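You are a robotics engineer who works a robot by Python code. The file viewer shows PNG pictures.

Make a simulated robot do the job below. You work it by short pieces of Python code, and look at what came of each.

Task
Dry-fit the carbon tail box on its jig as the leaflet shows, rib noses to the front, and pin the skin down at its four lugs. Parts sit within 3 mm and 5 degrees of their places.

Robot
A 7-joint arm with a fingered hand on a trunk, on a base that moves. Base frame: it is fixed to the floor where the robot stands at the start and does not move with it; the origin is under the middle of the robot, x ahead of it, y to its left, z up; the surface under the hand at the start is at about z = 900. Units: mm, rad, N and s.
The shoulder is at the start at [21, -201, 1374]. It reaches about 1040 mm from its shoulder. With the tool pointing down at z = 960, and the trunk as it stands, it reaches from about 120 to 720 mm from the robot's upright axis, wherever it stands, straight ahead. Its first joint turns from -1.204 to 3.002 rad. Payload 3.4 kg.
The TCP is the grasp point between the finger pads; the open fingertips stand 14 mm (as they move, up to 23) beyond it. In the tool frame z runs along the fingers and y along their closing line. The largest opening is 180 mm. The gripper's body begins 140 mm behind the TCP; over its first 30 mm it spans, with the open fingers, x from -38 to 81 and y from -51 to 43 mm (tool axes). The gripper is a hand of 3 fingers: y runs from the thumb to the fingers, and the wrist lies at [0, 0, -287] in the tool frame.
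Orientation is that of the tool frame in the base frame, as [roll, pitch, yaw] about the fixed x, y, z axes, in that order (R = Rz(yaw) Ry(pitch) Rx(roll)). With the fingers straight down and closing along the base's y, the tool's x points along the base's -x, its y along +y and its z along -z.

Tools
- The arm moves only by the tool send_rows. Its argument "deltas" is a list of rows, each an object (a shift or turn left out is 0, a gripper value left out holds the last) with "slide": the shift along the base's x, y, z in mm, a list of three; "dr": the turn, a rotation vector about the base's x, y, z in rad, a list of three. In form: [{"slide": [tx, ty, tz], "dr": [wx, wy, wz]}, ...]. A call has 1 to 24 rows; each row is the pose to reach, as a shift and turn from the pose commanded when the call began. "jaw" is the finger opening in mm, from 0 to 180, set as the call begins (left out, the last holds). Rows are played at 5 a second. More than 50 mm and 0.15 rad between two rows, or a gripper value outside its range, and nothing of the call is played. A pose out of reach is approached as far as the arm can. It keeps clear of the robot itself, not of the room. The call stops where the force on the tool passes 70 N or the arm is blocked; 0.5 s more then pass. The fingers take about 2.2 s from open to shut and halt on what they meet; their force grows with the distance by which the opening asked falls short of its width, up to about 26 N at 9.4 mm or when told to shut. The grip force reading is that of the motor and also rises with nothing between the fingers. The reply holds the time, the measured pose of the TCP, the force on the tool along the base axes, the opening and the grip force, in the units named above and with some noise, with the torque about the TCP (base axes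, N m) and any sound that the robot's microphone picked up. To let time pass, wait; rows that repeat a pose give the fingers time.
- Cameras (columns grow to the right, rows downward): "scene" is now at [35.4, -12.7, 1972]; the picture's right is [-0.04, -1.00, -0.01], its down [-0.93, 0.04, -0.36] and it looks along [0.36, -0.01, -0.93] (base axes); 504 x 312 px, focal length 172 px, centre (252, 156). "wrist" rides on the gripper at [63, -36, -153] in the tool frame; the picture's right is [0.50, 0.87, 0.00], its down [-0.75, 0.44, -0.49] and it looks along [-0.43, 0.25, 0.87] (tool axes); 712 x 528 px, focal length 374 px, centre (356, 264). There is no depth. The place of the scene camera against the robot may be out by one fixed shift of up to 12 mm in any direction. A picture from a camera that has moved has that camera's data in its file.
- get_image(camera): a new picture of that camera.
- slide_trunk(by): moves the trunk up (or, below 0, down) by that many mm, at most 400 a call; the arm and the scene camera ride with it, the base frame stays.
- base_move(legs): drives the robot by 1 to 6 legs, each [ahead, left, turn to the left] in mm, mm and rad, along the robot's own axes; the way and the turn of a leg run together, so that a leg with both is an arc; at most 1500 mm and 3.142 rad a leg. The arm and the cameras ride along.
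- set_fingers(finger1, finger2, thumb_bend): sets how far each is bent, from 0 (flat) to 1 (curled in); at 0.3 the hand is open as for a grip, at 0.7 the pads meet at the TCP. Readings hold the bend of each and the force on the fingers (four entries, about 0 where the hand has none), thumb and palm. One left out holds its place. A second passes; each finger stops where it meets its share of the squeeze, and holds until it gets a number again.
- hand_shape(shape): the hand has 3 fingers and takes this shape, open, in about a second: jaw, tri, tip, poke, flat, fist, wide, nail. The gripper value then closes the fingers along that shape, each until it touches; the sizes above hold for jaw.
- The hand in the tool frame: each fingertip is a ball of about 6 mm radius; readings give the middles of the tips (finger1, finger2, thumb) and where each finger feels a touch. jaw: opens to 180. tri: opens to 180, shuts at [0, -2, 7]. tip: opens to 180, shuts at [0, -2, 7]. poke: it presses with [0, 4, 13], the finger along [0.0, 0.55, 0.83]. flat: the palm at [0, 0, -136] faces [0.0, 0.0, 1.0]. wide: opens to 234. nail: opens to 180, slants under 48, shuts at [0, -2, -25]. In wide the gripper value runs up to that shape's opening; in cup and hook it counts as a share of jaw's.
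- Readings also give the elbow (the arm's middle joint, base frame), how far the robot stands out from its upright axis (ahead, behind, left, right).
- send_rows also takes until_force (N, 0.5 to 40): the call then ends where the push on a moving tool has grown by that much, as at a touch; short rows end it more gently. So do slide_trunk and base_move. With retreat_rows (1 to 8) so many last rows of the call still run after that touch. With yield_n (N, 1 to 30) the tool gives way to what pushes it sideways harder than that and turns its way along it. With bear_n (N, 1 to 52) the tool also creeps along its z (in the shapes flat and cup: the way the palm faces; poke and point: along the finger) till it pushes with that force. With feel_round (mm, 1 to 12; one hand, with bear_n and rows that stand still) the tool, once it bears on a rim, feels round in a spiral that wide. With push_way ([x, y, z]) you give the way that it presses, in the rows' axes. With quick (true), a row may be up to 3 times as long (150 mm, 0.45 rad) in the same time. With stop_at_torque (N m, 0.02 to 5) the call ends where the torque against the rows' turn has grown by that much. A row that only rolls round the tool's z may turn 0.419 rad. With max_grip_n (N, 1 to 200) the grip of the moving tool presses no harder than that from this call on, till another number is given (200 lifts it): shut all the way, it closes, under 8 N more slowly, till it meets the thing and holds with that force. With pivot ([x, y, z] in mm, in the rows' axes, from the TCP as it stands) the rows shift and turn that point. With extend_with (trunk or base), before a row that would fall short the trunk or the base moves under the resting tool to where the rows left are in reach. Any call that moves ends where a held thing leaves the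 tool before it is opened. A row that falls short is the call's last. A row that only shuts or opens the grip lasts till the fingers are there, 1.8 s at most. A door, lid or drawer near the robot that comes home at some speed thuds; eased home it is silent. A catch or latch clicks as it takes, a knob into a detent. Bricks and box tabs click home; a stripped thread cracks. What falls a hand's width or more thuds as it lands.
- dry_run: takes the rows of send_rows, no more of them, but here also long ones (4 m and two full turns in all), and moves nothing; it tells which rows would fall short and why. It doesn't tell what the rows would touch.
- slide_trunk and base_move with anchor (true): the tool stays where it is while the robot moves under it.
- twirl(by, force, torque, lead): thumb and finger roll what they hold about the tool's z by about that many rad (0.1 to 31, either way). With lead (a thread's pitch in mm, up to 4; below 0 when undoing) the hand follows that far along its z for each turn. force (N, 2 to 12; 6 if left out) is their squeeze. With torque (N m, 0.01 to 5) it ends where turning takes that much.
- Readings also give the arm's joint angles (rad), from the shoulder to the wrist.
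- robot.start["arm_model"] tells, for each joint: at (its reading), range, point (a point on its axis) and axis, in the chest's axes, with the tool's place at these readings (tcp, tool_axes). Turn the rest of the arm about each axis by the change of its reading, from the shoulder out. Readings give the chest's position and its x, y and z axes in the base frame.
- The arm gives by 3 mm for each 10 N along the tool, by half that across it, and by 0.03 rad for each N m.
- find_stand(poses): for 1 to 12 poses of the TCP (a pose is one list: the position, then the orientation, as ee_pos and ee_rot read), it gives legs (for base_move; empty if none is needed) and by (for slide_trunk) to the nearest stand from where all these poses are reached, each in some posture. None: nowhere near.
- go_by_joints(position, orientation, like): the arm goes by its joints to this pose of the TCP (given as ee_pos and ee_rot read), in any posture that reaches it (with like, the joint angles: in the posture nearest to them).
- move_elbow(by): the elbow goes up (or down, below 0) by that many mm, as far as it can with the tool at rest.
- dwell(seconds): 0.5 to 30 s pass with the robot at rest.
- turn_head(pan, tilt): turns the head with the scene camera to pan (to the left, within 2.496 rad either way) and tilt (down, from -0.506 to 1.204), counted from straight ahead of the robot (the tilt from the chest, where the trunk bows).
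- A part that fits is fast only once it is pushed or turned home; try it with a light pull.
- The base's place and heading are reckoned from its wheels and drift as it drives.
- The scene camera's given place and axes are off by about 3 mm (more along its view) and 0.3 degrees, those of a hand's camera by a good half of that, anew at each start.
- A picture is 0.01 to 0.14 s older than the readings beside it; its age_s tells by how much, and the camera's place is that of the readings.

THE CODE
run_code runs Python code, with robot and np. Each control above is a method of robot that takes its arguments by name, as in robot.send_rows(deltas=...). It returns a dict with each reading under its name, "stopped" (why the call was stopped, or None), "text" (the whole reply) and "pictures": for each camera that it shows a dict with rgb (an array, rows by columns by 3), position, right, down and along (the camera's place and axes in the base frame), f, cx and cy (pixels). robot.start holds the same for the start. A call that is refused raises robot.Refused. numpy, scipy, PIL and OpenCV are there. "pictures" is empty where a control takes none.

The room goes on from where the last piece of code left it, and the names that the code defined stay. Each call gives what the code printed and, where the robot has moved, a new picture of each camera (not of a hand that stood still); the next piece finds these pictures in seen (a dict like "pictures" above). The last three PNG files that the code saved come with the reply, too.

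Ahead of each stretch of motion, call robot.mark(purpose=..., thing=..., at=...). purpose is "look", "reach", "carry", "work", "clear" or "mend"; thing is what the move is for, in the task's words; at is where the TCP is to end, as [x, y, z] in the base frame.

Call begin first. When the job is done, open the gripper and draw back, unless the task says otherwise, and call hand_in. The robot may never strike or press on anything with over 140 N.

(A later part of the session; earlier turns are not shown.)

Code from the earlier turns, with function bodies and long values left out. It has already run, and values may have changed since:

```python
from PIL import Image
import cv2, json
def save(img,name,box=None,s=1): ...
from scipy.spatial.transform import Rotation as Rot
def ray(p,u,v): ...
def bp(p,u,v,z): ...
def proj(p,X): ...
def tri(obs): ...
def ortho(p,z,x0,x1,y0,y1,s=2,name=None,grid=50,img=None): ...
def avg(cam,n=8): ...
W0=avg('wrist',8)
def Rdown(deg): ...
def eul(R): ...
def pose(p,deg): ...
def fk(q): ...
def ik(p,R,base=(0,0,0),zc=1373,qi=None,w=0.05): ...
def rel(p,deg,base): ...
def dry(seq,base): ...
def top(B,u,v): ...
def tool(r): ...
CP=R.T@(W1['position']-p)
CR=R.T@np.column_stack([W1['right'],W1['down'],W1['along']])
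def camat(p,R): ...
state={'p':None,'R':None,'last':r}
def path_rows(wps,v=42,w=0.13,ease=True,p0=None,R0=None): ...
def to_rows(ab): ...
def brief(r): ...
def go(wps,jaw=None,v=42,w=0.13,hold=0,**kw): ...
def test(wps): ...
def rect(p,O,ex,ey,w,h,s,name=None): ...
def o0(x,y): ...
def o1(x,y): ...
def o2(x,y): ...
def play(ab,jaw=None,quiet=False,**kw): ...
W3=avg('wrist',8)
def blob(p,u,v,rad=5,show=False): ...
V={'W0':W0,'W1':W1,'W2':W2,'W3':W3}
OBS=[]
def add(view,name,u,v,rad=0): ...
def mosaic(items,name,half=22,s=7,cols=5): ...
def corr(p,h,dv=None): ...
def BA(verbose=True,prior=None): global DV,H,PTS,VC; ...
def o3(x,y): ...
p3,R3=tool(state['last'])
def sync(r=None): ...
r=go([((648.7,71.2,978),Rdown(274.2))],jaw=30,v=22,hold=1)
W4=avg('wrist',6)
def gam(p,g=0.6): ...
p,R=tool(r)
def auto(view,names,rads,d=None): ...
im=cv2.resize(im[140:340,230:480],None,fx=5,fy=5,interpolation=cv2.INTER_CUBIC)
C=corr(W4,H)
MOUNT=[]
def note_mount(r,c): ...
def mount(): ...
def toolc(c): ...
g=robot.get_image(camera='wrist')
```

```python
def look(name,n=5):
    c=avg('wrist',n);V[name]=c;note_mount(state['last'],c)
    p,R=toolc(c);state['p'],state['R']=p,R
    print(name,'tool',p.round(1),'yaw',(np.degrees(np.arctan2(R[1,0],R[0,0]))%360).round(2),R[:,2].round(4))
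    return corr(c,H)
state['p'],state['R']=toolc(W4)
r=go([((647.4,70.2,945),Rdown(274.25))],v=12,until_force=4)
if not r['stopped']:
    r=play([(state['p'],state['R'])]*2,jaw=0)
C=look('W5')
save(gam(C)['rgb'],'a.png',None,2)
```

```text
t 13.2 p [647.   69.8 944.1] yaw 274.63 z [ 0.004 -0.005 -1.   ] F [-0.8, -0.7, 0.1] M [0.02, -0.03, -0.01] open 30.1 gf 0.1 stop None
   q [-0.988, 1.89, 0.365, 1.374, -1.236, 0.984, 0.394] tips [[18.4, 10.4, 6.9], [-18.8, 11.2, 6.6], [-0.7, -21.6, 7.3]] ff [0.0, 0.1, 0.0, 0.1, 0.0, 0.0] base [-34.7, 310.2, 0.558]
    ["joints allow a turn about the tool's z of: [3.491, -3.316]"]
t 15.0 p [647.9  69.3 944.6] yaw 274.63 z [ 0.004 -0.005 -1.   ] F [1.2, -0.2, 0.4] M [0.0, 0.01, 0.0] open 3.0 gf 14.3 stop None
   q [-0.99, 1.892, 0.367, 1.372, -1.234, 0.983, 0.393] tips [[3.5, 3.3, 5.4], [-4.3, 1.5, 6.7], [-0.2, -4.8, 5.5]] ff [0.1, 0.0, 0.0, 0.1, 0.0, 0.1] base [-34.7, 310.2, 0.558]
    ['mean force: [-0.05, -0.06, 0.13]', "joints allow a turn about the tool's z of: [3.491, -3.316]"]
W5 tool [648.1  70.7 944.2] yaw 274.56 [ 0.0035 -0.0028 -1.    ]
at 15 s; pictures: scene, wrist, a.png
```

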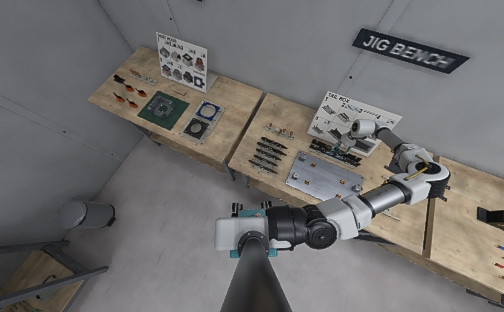

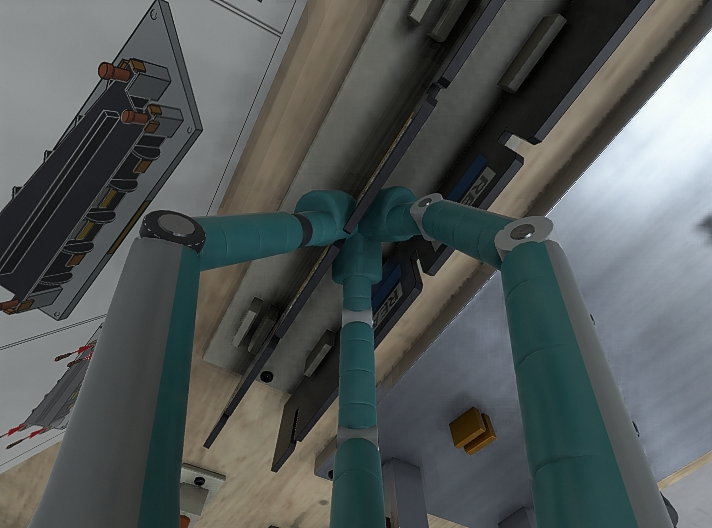

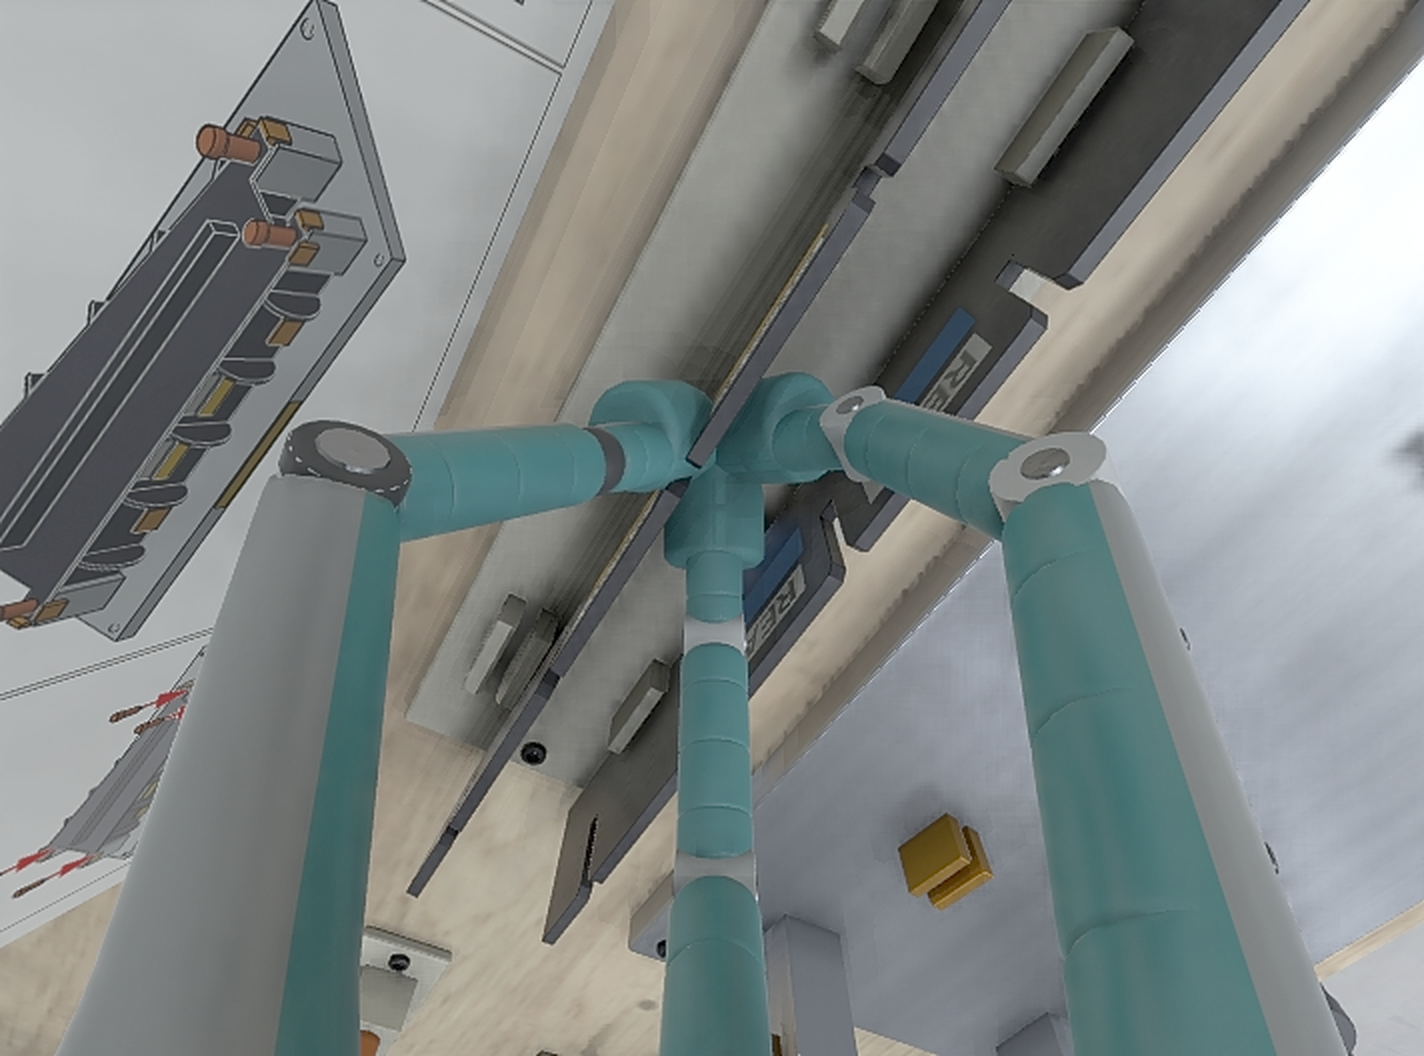

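```python
print(r['text'])
o=ortho(gam(C),954,590,690,-20,250,5.5,'a.png',grid=10)
p,R=toolc(V['W5'])
im=gam(C,0.5)['rgb'];im=cv2.resize(im[150:310,270:450],None,fx=7,fy=7,interpolation=cv2.INTER_CUBIC)
for t in r['fingertips']:
    X=p+R@np.array(t);u,v=proj(C,X);rr=6*C['f']/((X-C['position'])@C['along']);cv2.circle(im,(int((u-270)*7),int((v-150)*7)),int(rr*7),(255,0,0),1)
Image.fromarray(im).save('b.png')
```

```text
time: 15.0
ee_pos: [647.9, 69.3, 944.6]
ee_rot: [-3.138, -0.005, -1.49]
contact_force: [1.2, -0.2, 0.4]
mean force: [-0.05, -0.06, 0.13]
moment: [0.0, 0.01, 0.0]
opening: 3.0
gripper_force: 14.3
shape: jaw
bend: [0.71, 0.71, 0.72]
finger forces: [0.1, 0.0, 0.0, 0.1, 0.0, 0.1]
fingertips: [[3.5, 3.3, 5.4], [-4.3, 1.5, 6.7], [-0.2, -4.8, 5.5]]
joint angles: [-0.99, 1.892, 0.367, 1.372, -1.234, 0.983, 0.393]
elbow: [389.7, -90.9, 1425.4]
joints allow a turn about the tool's z of: [3.491, -3.316]
trunk travel left (down, up): [-479.0, 63.0]
robot x, y, heading: [-34.7, 310.2, 0.558]
stands out: [516.0, 291.0, 270.0, 676.0]
chest position: [-27.3, 302.1, 1374.1]
chest axes: [[0.8496, 0.5275, -0.0042], [-0.5274, 0.8496, 0.0066], [0.007, -0.0034, 1.0]]
head pan, tilt: [-0.042, 1.201]
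at 15 s; pictures: a.png, b.png
```

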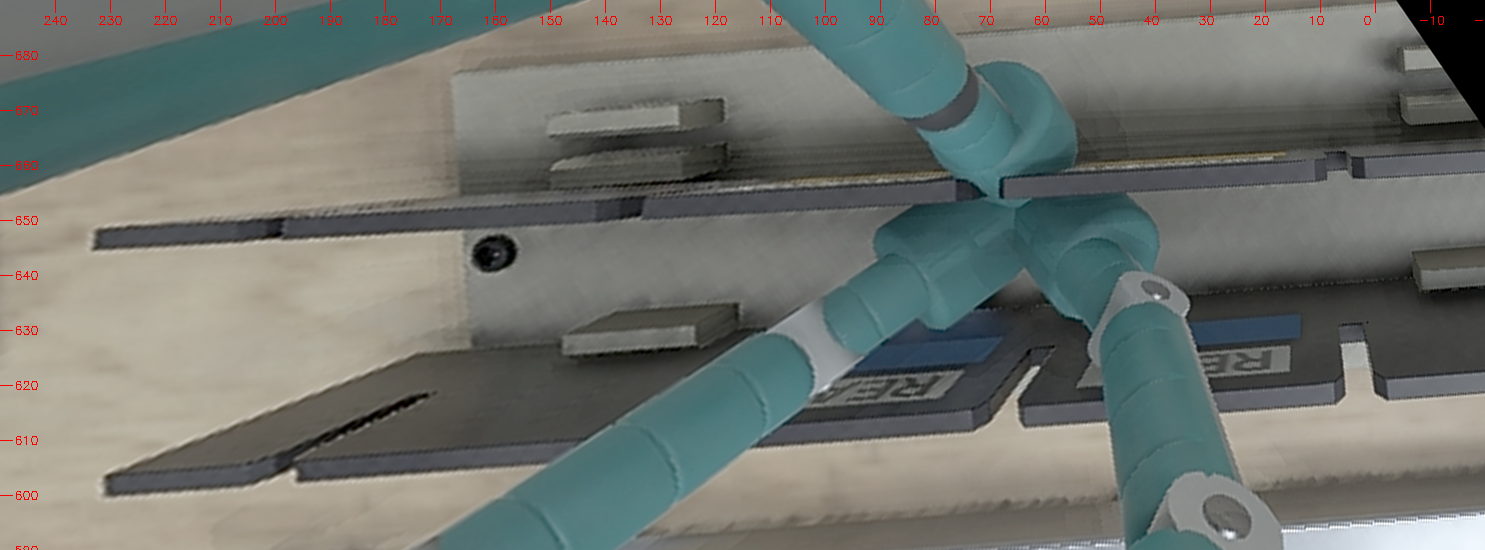

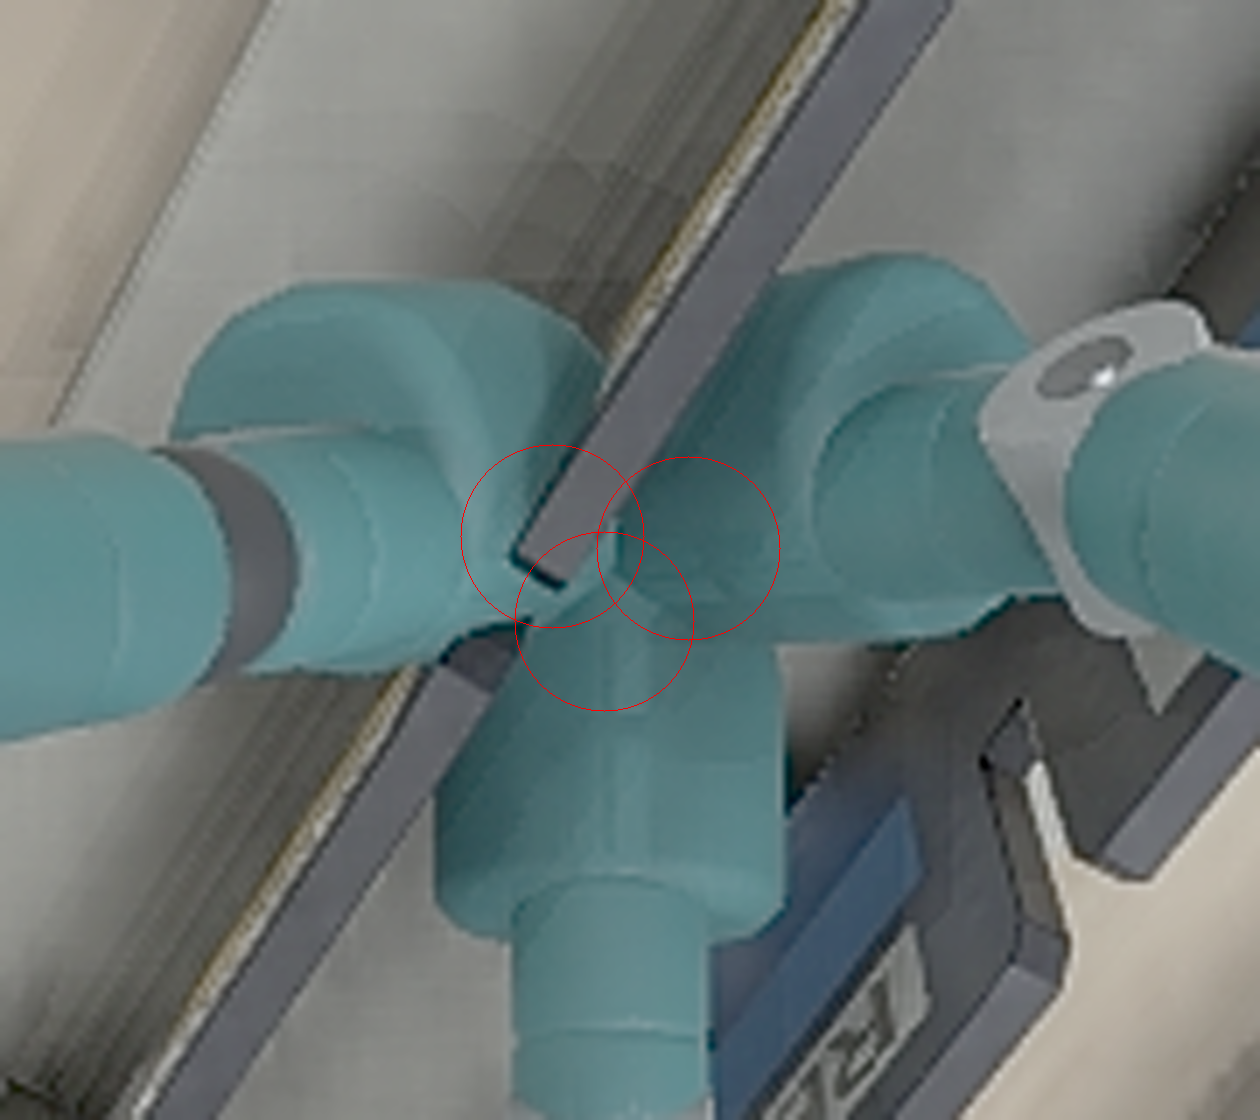

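```python
robot.mark(purpose='carry',thing='front spar',at=[648,71,951])
p,R=state['p'].copy(),state['R'].copy()
r=play([(p+[0,0,3.5],R),(p+[0,0,7],R),(p+[0,0,7],R),(p+[0,0,7],R)])
C=look('W6')
o=ortho(gam(C),961,590,690,-20,250,5.5,'a.png',grid=10)
save(gam(C)['rgb'],'b.png',None,2)
```

```text
t 15.9 p [647.8  70.6 951.2] yaw 274.63 z [ 0.006 -0.005 -1.   ] F [-1.5, 0.3, -1.3] M [0.01, 0.01, 0.02] open 3.1 gf 25.4 stop None
   q [-0.963, 1.885, 0.361, 1.381, -1.244, 1.0, 0.398] tips [[3.2, 2.0, 5.3], [-3.6, 2.3, 5.1], [0.7, -5.9, 4.7]] ff [0.0, 0.0, 0.0, 0.1, 0.0, 0.1] base [-34.7, 310.2, 0.558]
    ['mean force: [0.08, -0.08, -0.83]', "joints allow a turn about the tool's z of: [3.491, -3.316]"]
W6 tool [649.1  71.8 951.2] yaw 274.48 [ 0.005  -0.0025 -1.    ]
at 16 s; pictures: scene, wrist, a.png, b.png
```

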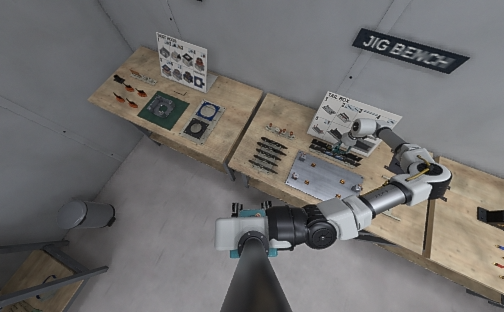

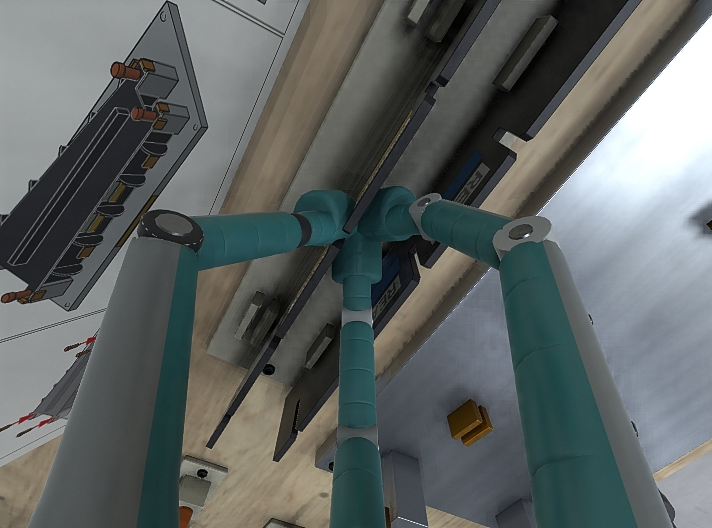

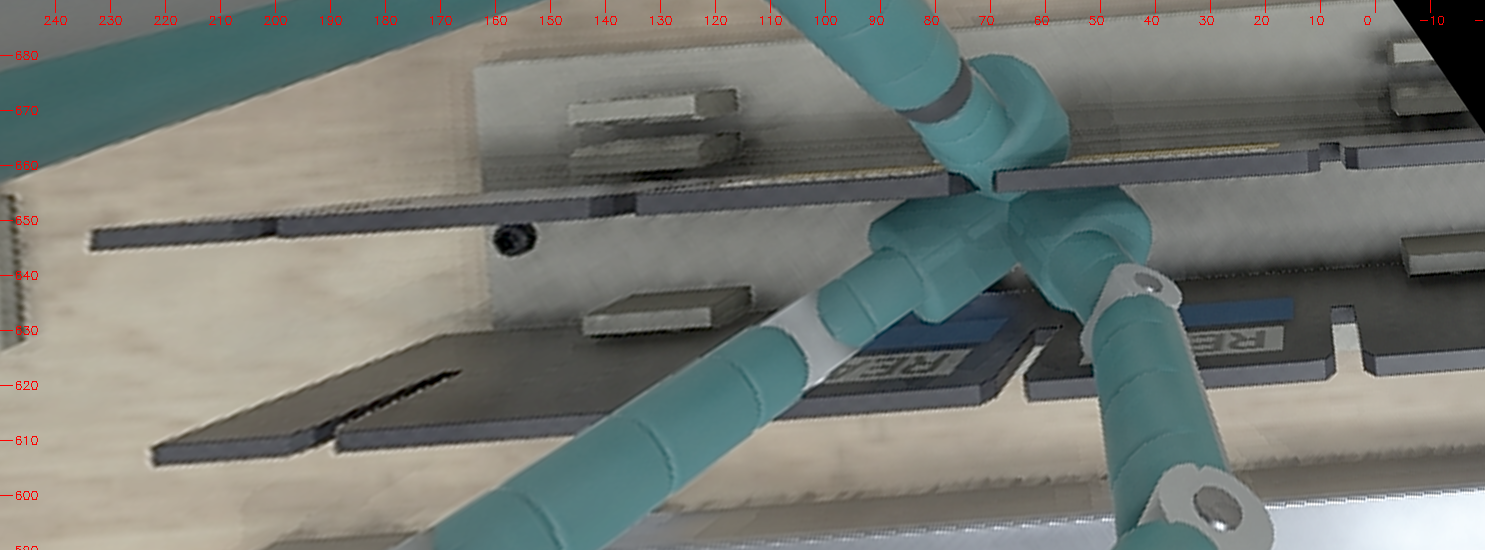

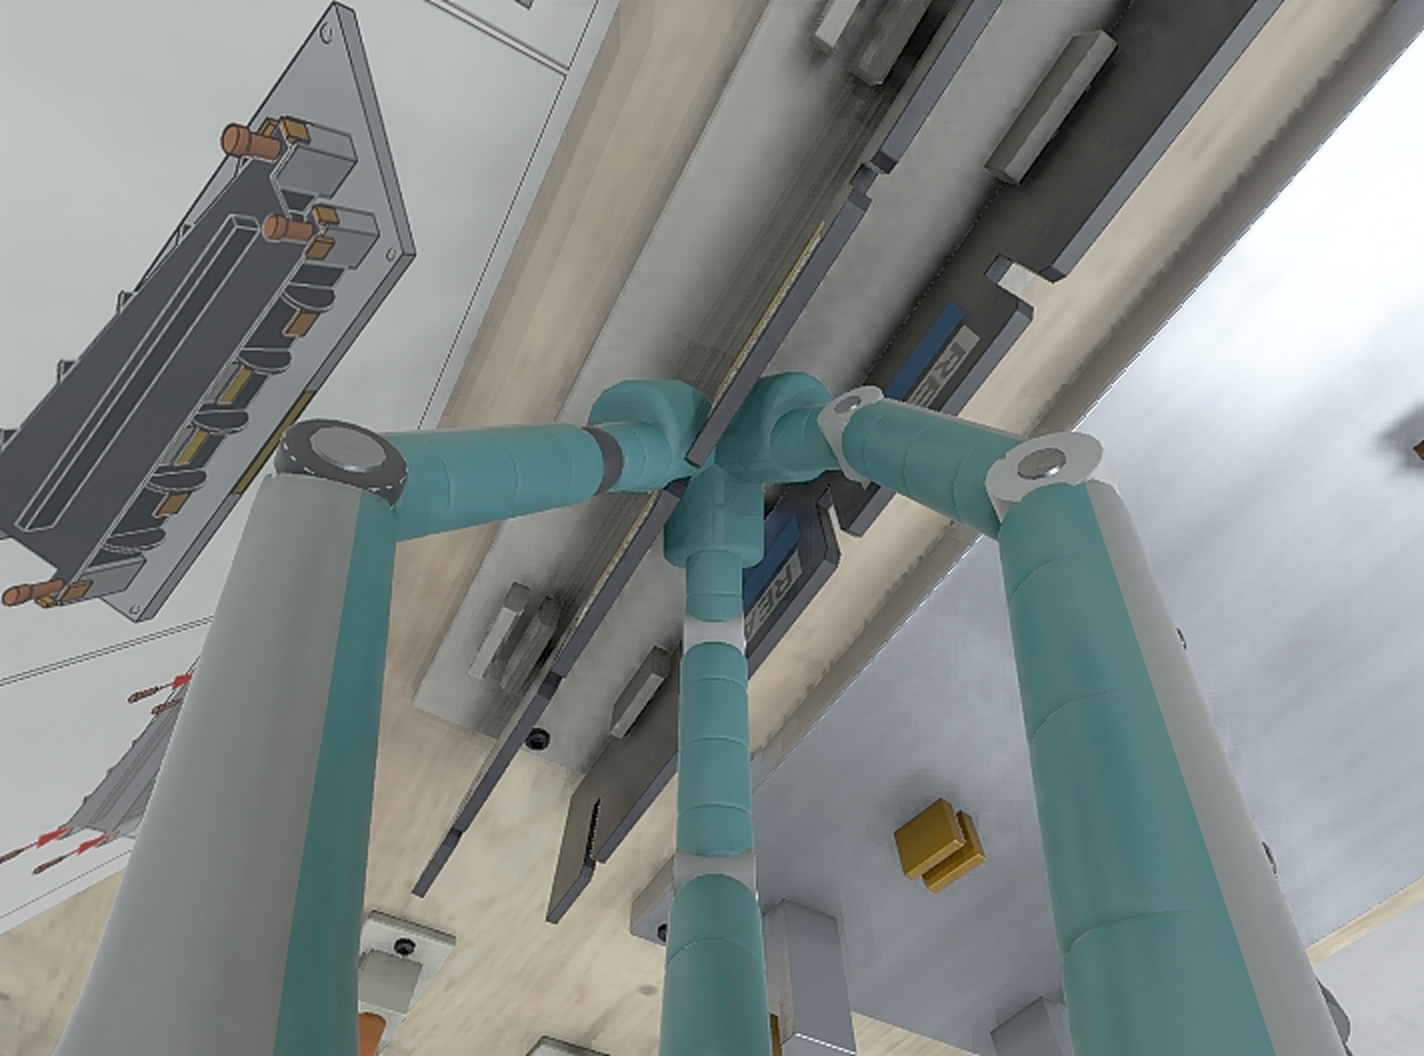

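```python
for v,n,z in [('W0','hNR',963.5),('W0','hFR',963.5),('W0','sNR',914),('W0','sFR',914),('W1','sNL',914)]:
    o=[o for o in OBS if o[0]==v and o[1]==n][0];print(n,bp(VC[v],o[2],o[3],z).round(1))
TH=np.radians(4.3);EX=np.array([np.cos(TH),np.sin(TH),0]);EY=np.array([-np.sin(TH),np.cos(TH),0]);EZ=np.array([0,0,1.])
J0=np.array([375.3,53.8,0])
def J(a,b,z): return J0+a*EX+b*EY+z*EZ
def toJ(X): X=np.asarray(X)-J0; return np.stack([X@EX,X@EY,X@EZ],-1)
def orthoJ(p,z,a0,a1,b0,b1,s,name=None,grid=10,lines=False):
    o=rect(p,J(a1,b1,z),-EY,-EX,b1-b0,a1-a0,s).copy()
    for x in np.arange(np.ceil(a0/grid)*grid,a1,grid):
        r_=int(round((a1-x)*s));cv2.line(o,(0,r_),(o.shape[1] if lines else 10,r_),(255,0,0),1);cv2.putText(o,str(int(x)),(12,r_+4),0,0.4,(255,0,0),1)
    for y in np.arange(np.ceil(b0/grid)*grid,b1,grid):
        c=int(round((b1-y)*s));cv2.line(o,(c,0),(c,o.shape[0] if lines else 10),(255,0,0),1);cv2.putText(o,str(int(y)),(c-12,22),0,0.35,(255,0,0),1)
    if name: Image.fromarray(o).save(name)
    return o
orthoJ(gam(VC['W0'],.8),929,-40,160,-210,210,3.6,'a.png')
orthoJ(gam(VC['W1'],.8),929,-40,160,40,210,5,'b.png')
orthoJ(gam(VC['W3'],.8),929,-40,160,-140,210,4,'c.png');
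```

```text
hNR [ 388.6 -127.6  963.5]
hFR [ 473.4 -121.5  963.5]
sNR [ 343.6 -155.8  914. ]
sFR [ 567.5 -139.   914. ]
sNL [313.  249.6 914. ]
at 16 s; pictures: a.png, b.png, c.png
```

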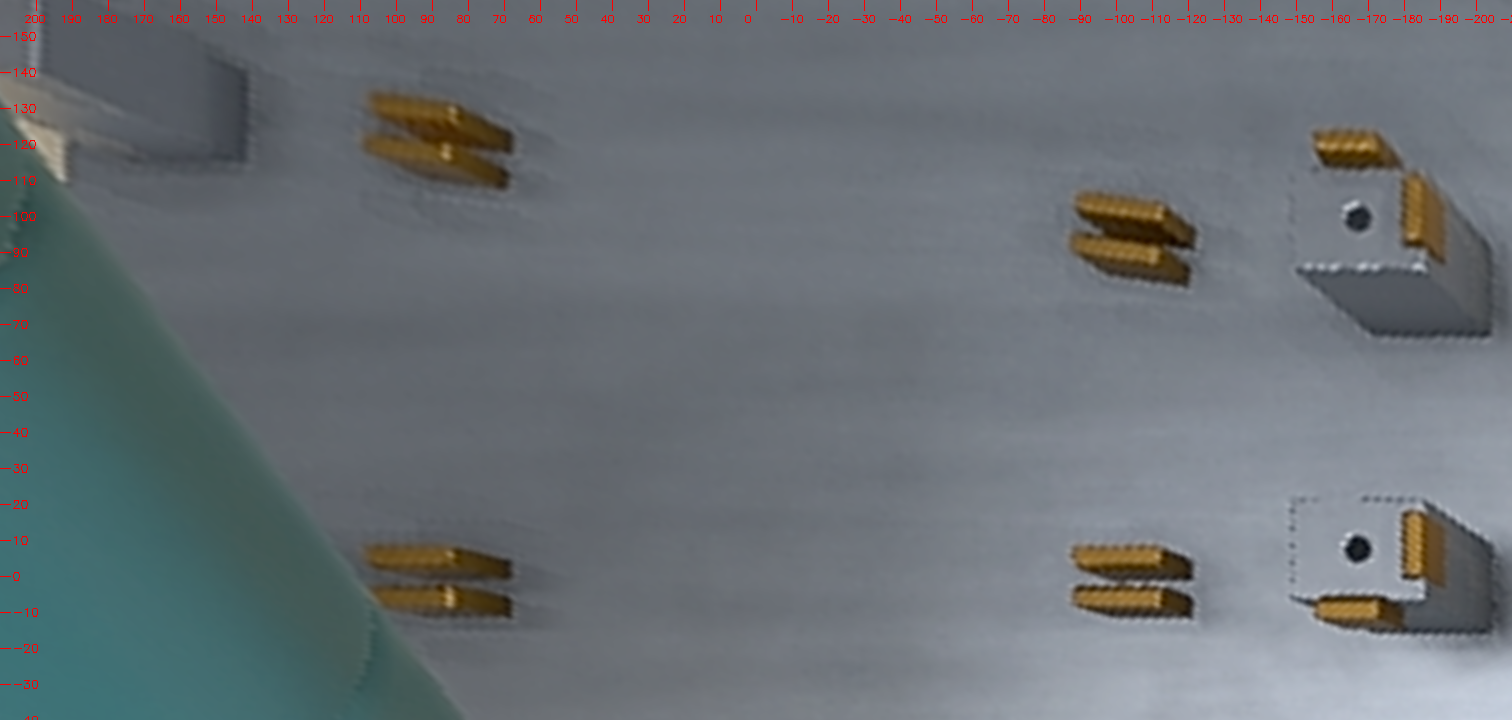

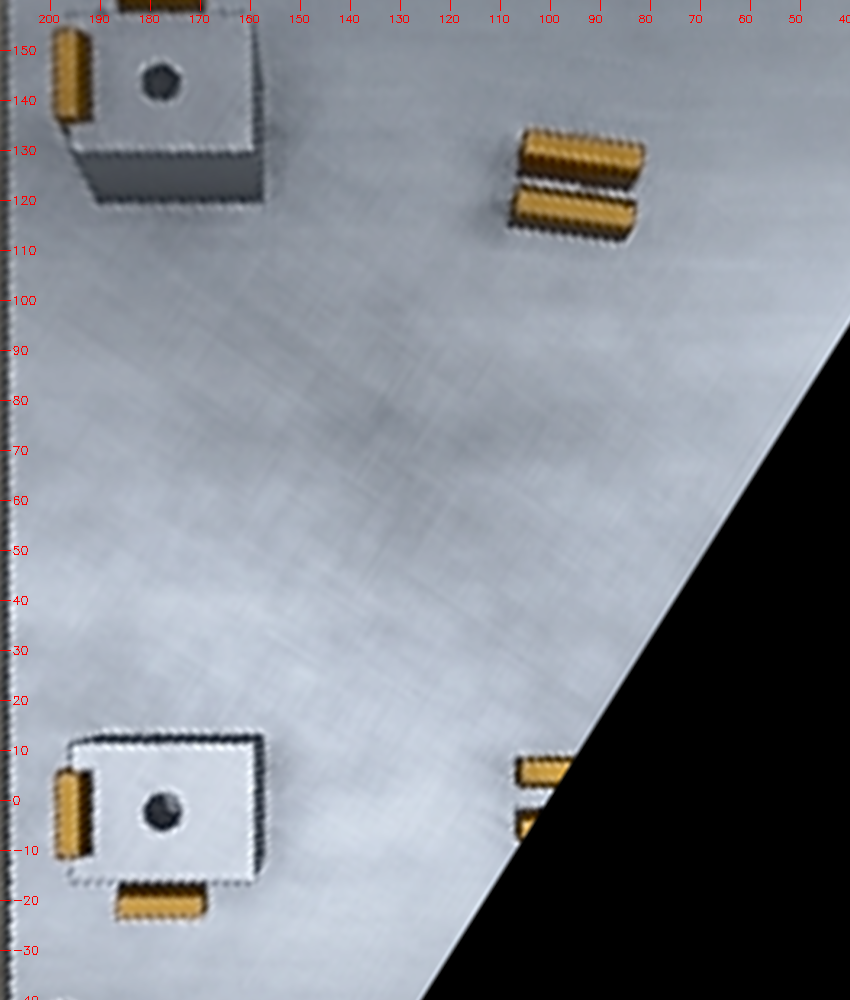

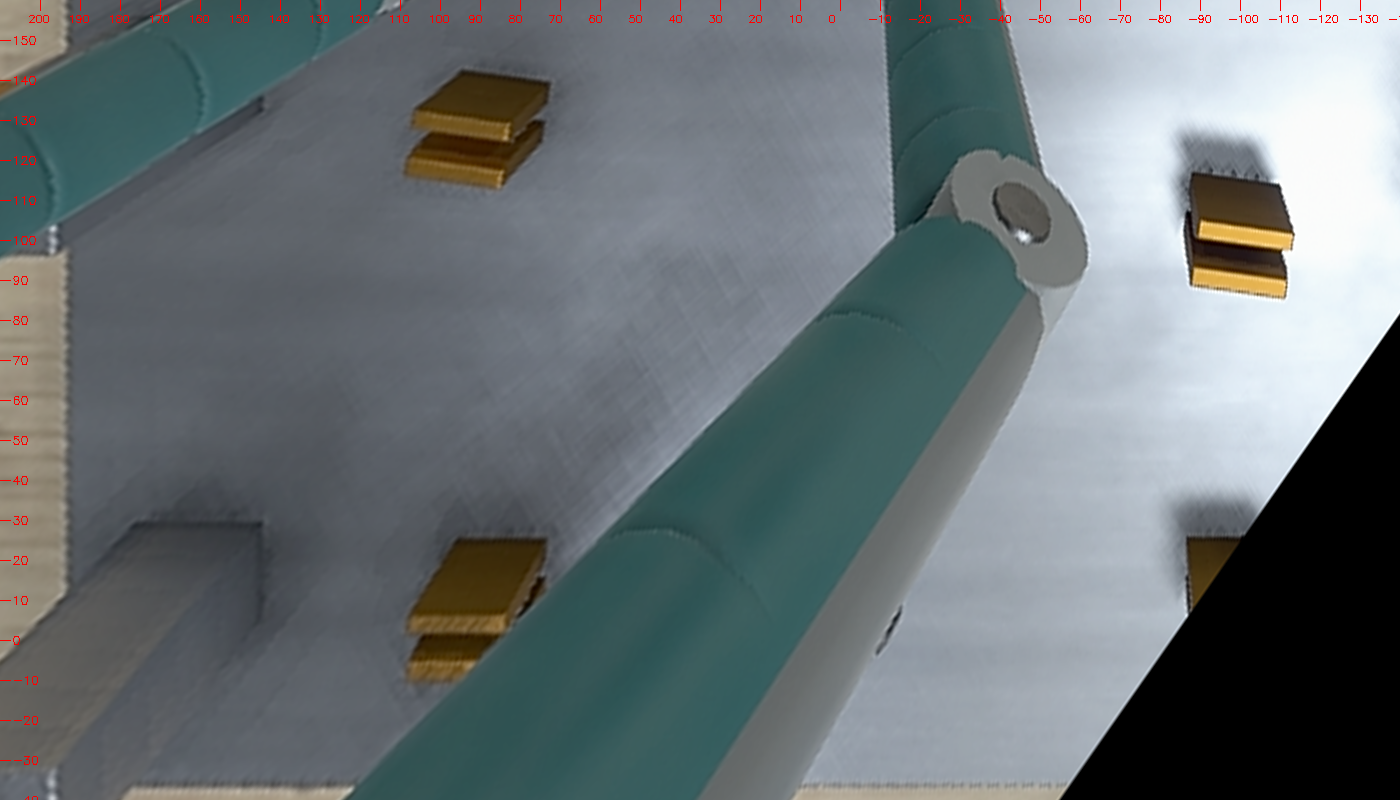

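```python
J0=J0-3.0*EY-0.2*EX
RJ=np.column_stack([EX,EY,EZ])
def RZ(d): return Rot.from_euler('z',d,degrees=True).as_matrix()
def RY(d): return Rot.from_euler('y',d,degrees=True).as_matrix()
def RX(d): return Rot.from_euler('x',d,degrees=True).as_matrix()
# part frame: origin top middle, x normal (away from robot), y along (left), z up
p,R=state['p'],state['R']
Op=np.array([657.3,72.6,961.]);OR=RZ(3.9)@RY(8.5)
G=(R.T@(Op-p),R.T@OR);print(G)
def tool_for(Op,OR,G):
    R=OR@G[1].T;return np.array(Op)-R@G[0],R
pt,Rt=tool_for(J(0,0,963.5+50+8),RJ,G);print(pt)
robot.mark(purpose='carry',thing='front spar',at=list(map(float,pt-[0,0,59])))
wps=[(p+[0,0,40],R),(p+[-12,0,66],R),(p+[-50,-3,80],R),(pt+[30,2,14],Rt),(pt,Rt)]
r=go(wps,v=28,w=0.06,hold=1)
C=look('W7')
save(gam(C,.8)['rgb'],'a.png',None,2)
```

```text
(array([-0.1436996 , -8.29512111, -9.8095949 ]), array([[ 0.0095134 , -0.99994553,  0.00429358],
       [-0.98825324, -0.01005694, -0.1524939 ],
       [ 0.15252877, -0.00279241, -0.98829509]]))
[ 368.66337386   50.03729494 1010.54088718]
t 20.1 p [ 367.5   47.6 1010.8] yaw 274.46 z [ 0.146  0.007 -0.989] F [-0.3, 0.4, -0.4] M [0.02, 0.01, -0.01] open 3.0 gf 25.7 stop None
   q [-0.855, 0.759, 1.009, 2.429, -2.021, 1.803, 0.576] tips [[3.2, 2.0, 5.3], [-2.3, 1.9, 5.1], [0.7, -5.9, 4.7]] ff [0.0, 0.0, 0.0, 0.0, 0.1, 0.0] base [-34.7, 310.2, 0.558]
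    ["joints allow a turn about the tool's z of: [2.618, -3.665]"]
W7 tool [ 366.3   47.9 1010.7] yaw 274.54 [ 0.1462  0.0083 -0.9892]
at 20 s; pictures: scene, wrist, a.png
```

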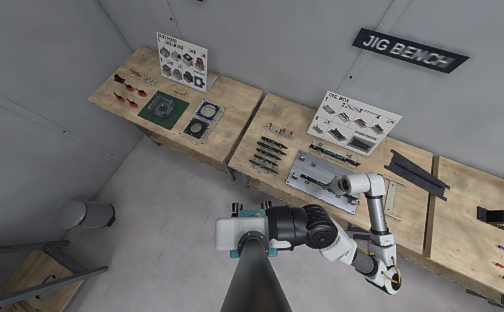

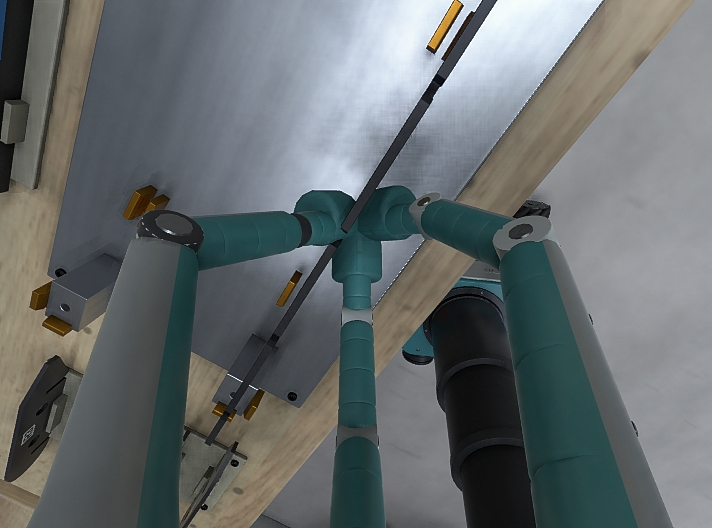

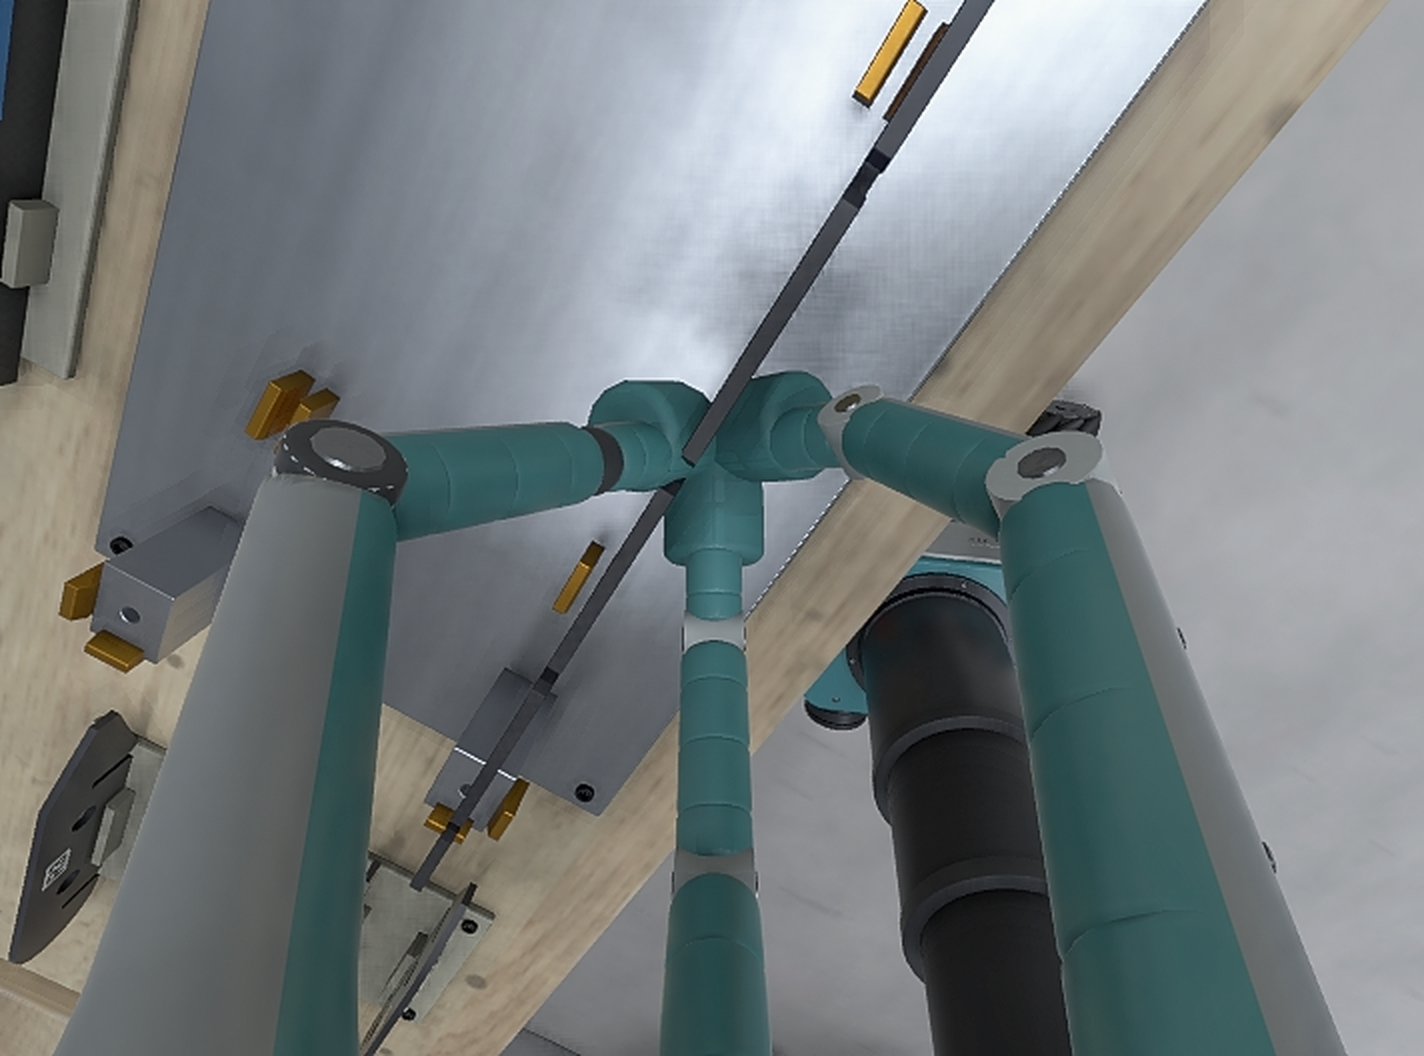

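```python
add('W7','sFL',121/2,545/2,6);add('W7','sNL',585/2,793/2,6.5);add('W7','sRibNR',469/2,926/2,5);add('W7','sRibNL',408/2,1014/2,4.5);add('W7','hFL',130/2,613/2)
BA()
C=VC['W7']
orthoJ(gam(C,.7),1021.3,-15,15,-90,175,5.7,'a.png')
o1_=orthoJ(gam(C,.7),963.5,-25,25,135,210,10)
o2_=orthoJ(gam(C,.7),929,-25,25,60,135,10)
o3_=orthoJ(gam(C,.7),929,-25,25,-135,-60,10)
o4_=orthoJ(gam(C,.7),963.5,110,160,135,210,10)
Image.fromarray(np.vstack([np.hstack([o1_,o2_]),np.hstack([o4_,o3_])])).save('b.png')
print(toJ(C['position']))
```

```text
H [-0.97  0.73  2.41] [-1.08  0.11 -0.3 ] sd [0.86 1.16 1.02 1.92 1.82 1.5 ]
W0 [0.64 2.28 0.01] [ 0.1 -0.  -0.6]
W1 [-0.11 -0.01  0.01] [-0.   0.3 -0.3]
W2 [ 0.14 -0.18 -0.08] [-0.3 -0.1 -0.2]
W3 [-0.57  0.11  0.5 ] [0.7 0.5 0.7]
W4 [ 0.51  0.05 -0.1 ] [-0.1 -0.3 -0.4]
W7 [-0.01 -0.04 -0.26] [-0.3  0.1  0. ]
cRL [491.8 156.9 929.4] [('W1', [0.3, -0.5]), ('W0', [-0.1, 0.3]), ('W3', [-0.3, 0.0])]
cRR [478.5 -38.8 930.3] [('W3', [-0.0, -0.1]), ('W0', [0.4, 0.0])]
frontTL [639.5 230.4 954.7] [('W3', [0.3, 0.2]), ('W2', [-0.1, -0.4]), ('W1', [-0.0, -0.4]), ('W0', [0.4, 0.0]), ('W4', [-0.7, -0.1])]
frontTR [662.9 -88.2 954.4] [('W2', [-0.1, 0.1]), ('W0', [0.1, -0.2])]
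hFL [497.  238.7 964.4] [('W0', [-0.4, 0.2]), ('W1', [0.0, -0.0]), ('W7', [0.1, 0.2])]
hNL [362.3 228.6 963.6] [('W1', [-0.0, 0.2]), ('W3', [1.1, -0.3])]
rearTL [603.  228.5 955.3] [('W3', [0.2, 0.3]), ('W2', [-0.5, -0.2]), ('W1', [0.4, -0.4]), ('W0', [0.3, 0.0]), ('W4', [-0.3, -0.0])]
sFL [537.4 266.9 915.2] [('W0', [-0.1, 0.1]), ('W1', [-0.1, 0.1]), ('W3', [0.0, 0.1]), ('W7', [0.1, -0.0])]
sNL [313.5 249.6 916.8] [('W1', [0.1, -0.1]), ('W7', [-0.1, -0.1])]
sPin [619.1 353.6 906.4] [('W0', [0.0, -0.2]), ('W1', [-0.1, -0.0]), ('W3', [-0.0, 0.2]), ('W4', [-0.0, -0.1])]
sRibNL [303.4 486.9 907.4] [('W1', [-0.2, 0.1]), ('W7', [0.2, 0.1])]
sRibNR [310.3 386.7 907.6] [('W1', [0.2, -0.1]), ('W7', [-0.1, -0.1])]
[   4.94082171  -62.11036148 1165.10100627]
at 20 s; pictures: a.png, b.png
```

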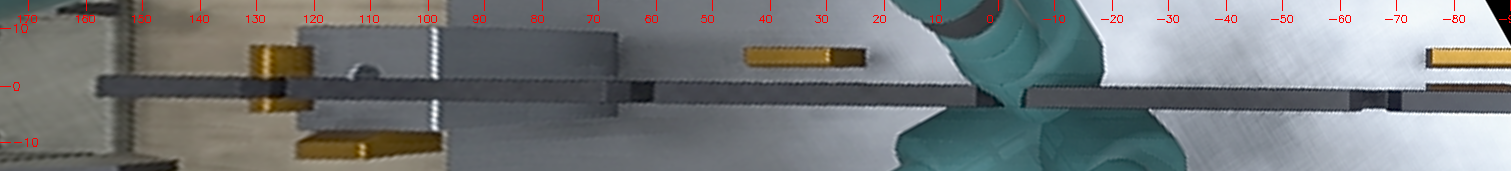

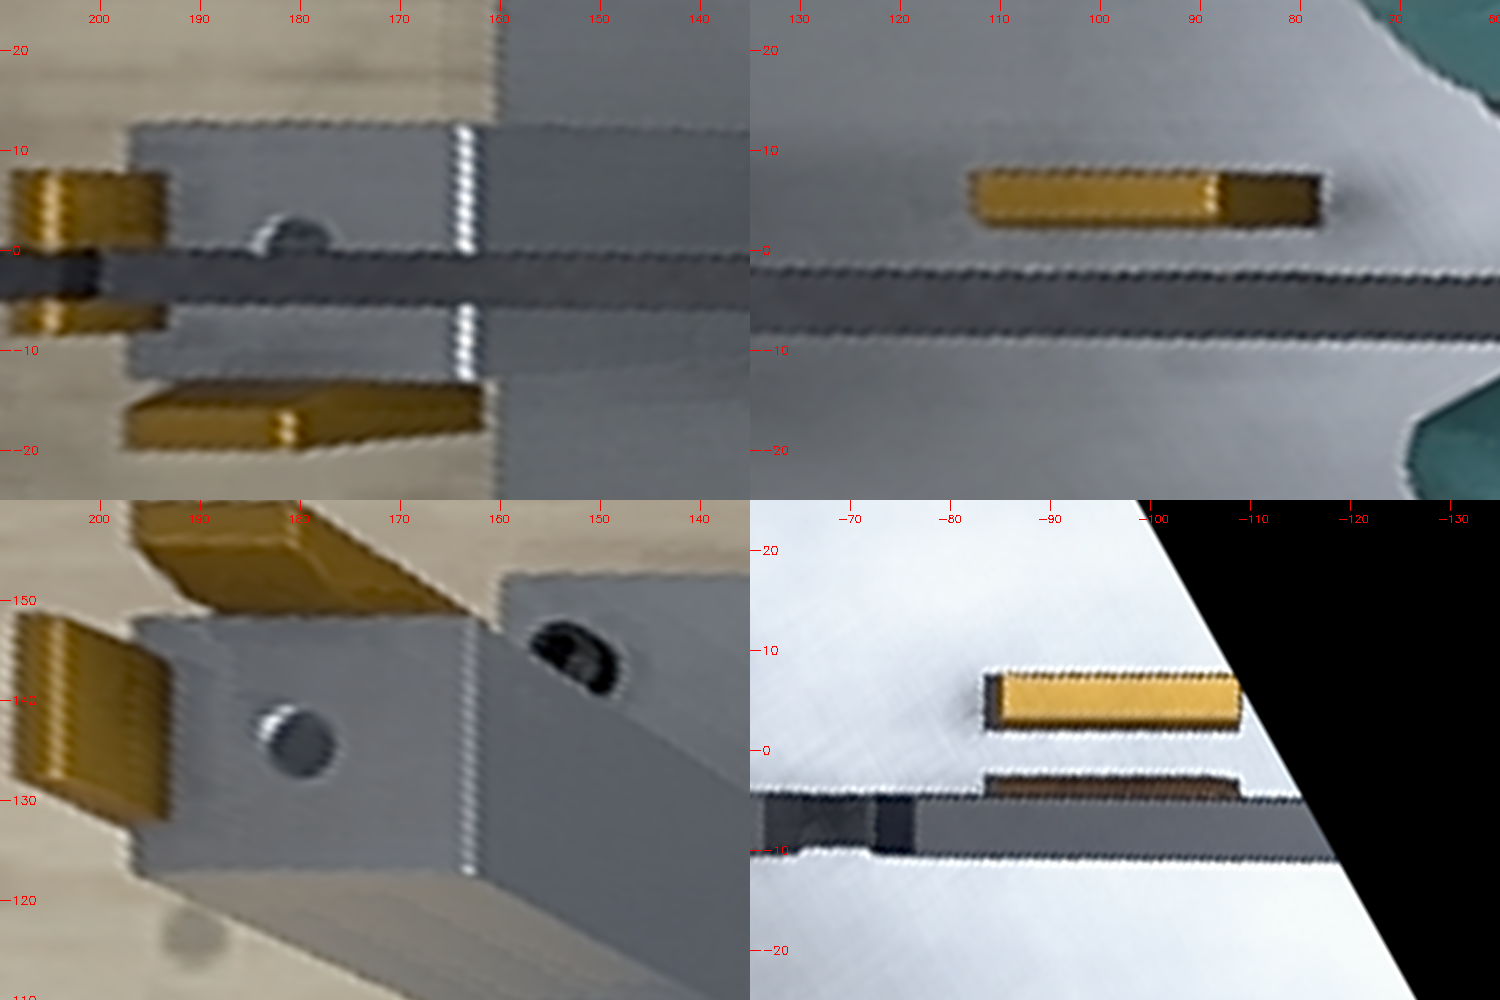

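```python
p,R=state['p'],state['R']
Op=J(-1.7,-1.3,1022.3);OR=RJ@RZ(-0.61)@RY(2.3)@RX(-0.65)
G=(R.T@(Op-p),R.T@OR);print(G)
pt,Rt=tool_for(J(-0.15,0,1017),RJ,G)
r=go([(pt,Rt)],v=3,w=0.015,hold=2)
C=look('W8')
def sparcheck(C,ztop,a0=0):
    o0_=orthoJ(gam(C,.7),ztop,-12,12,-90,175,5.66)
    o1_=orthoJ(gam(C,.7),964.5,-20,20,135,210,10)
    o2_=orthoJ(gam(C,.7),930,-20,20,60,135,10)
    o3_=orthoJ(gam(C,.7),930,-20,20,-135,-60,10)
    o4_=orthoJ(gam(C,.7),964.5,115,155,135,210,10)
    o0_=cv2.resize(o0_,(1500,o0_.shape[0]))
    Image.fromarray(np.vstack([o0_,np.hstack([o1_,o2_]),np.hstack([o4_,o3_])])).save('b.png')
    print('cam',toJ(C['position']).round(1))
sparcheck(C,1017)
```

```text
(array([ -0.84069241,  -9.17729864, -10.37909945]), array([[ 0.01462454, -0.99986552, -0.00742091],
       [-0.98243619, -0.01298805, -0.18614629],
       [ 0.18602487,  0.01001287, -0.98249402]]))
t 21.5 p [ 370.    49.5 1004.3] yaw 274.92 z [ 0.192  0.018 -0.981] F [-0.5, 0.8, -1.0] M [-0.01, 0.01, -0.01] open 3.0 gf 25.2 stop None
   q [-0.871, 0.712, 1.007, 2.449, -2.065, 1.751, 0.539] tips [[3.2, 2.0, 5.3], [-2.3, 1.9, 5.1], [0.7, -5.9, 4.7]] ff [0.0, 0.0, 0.0, 0.0, 0.0, 0.0] base [-34.7, 310.2, 0.558]
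    ['mean force: [-0.22, -0.12, -0.93]', "joints allow a turn about the tool's z of: [2.618, -3.665]"]
W8 tool [ 369.7   50.  1004.8] yaw 275.09 [ 0.1915  0.0179 -0.9813]
cam [   1.9  -60.8 1159.7]
at 22 s; pictures: scene, wrist, b.png
```

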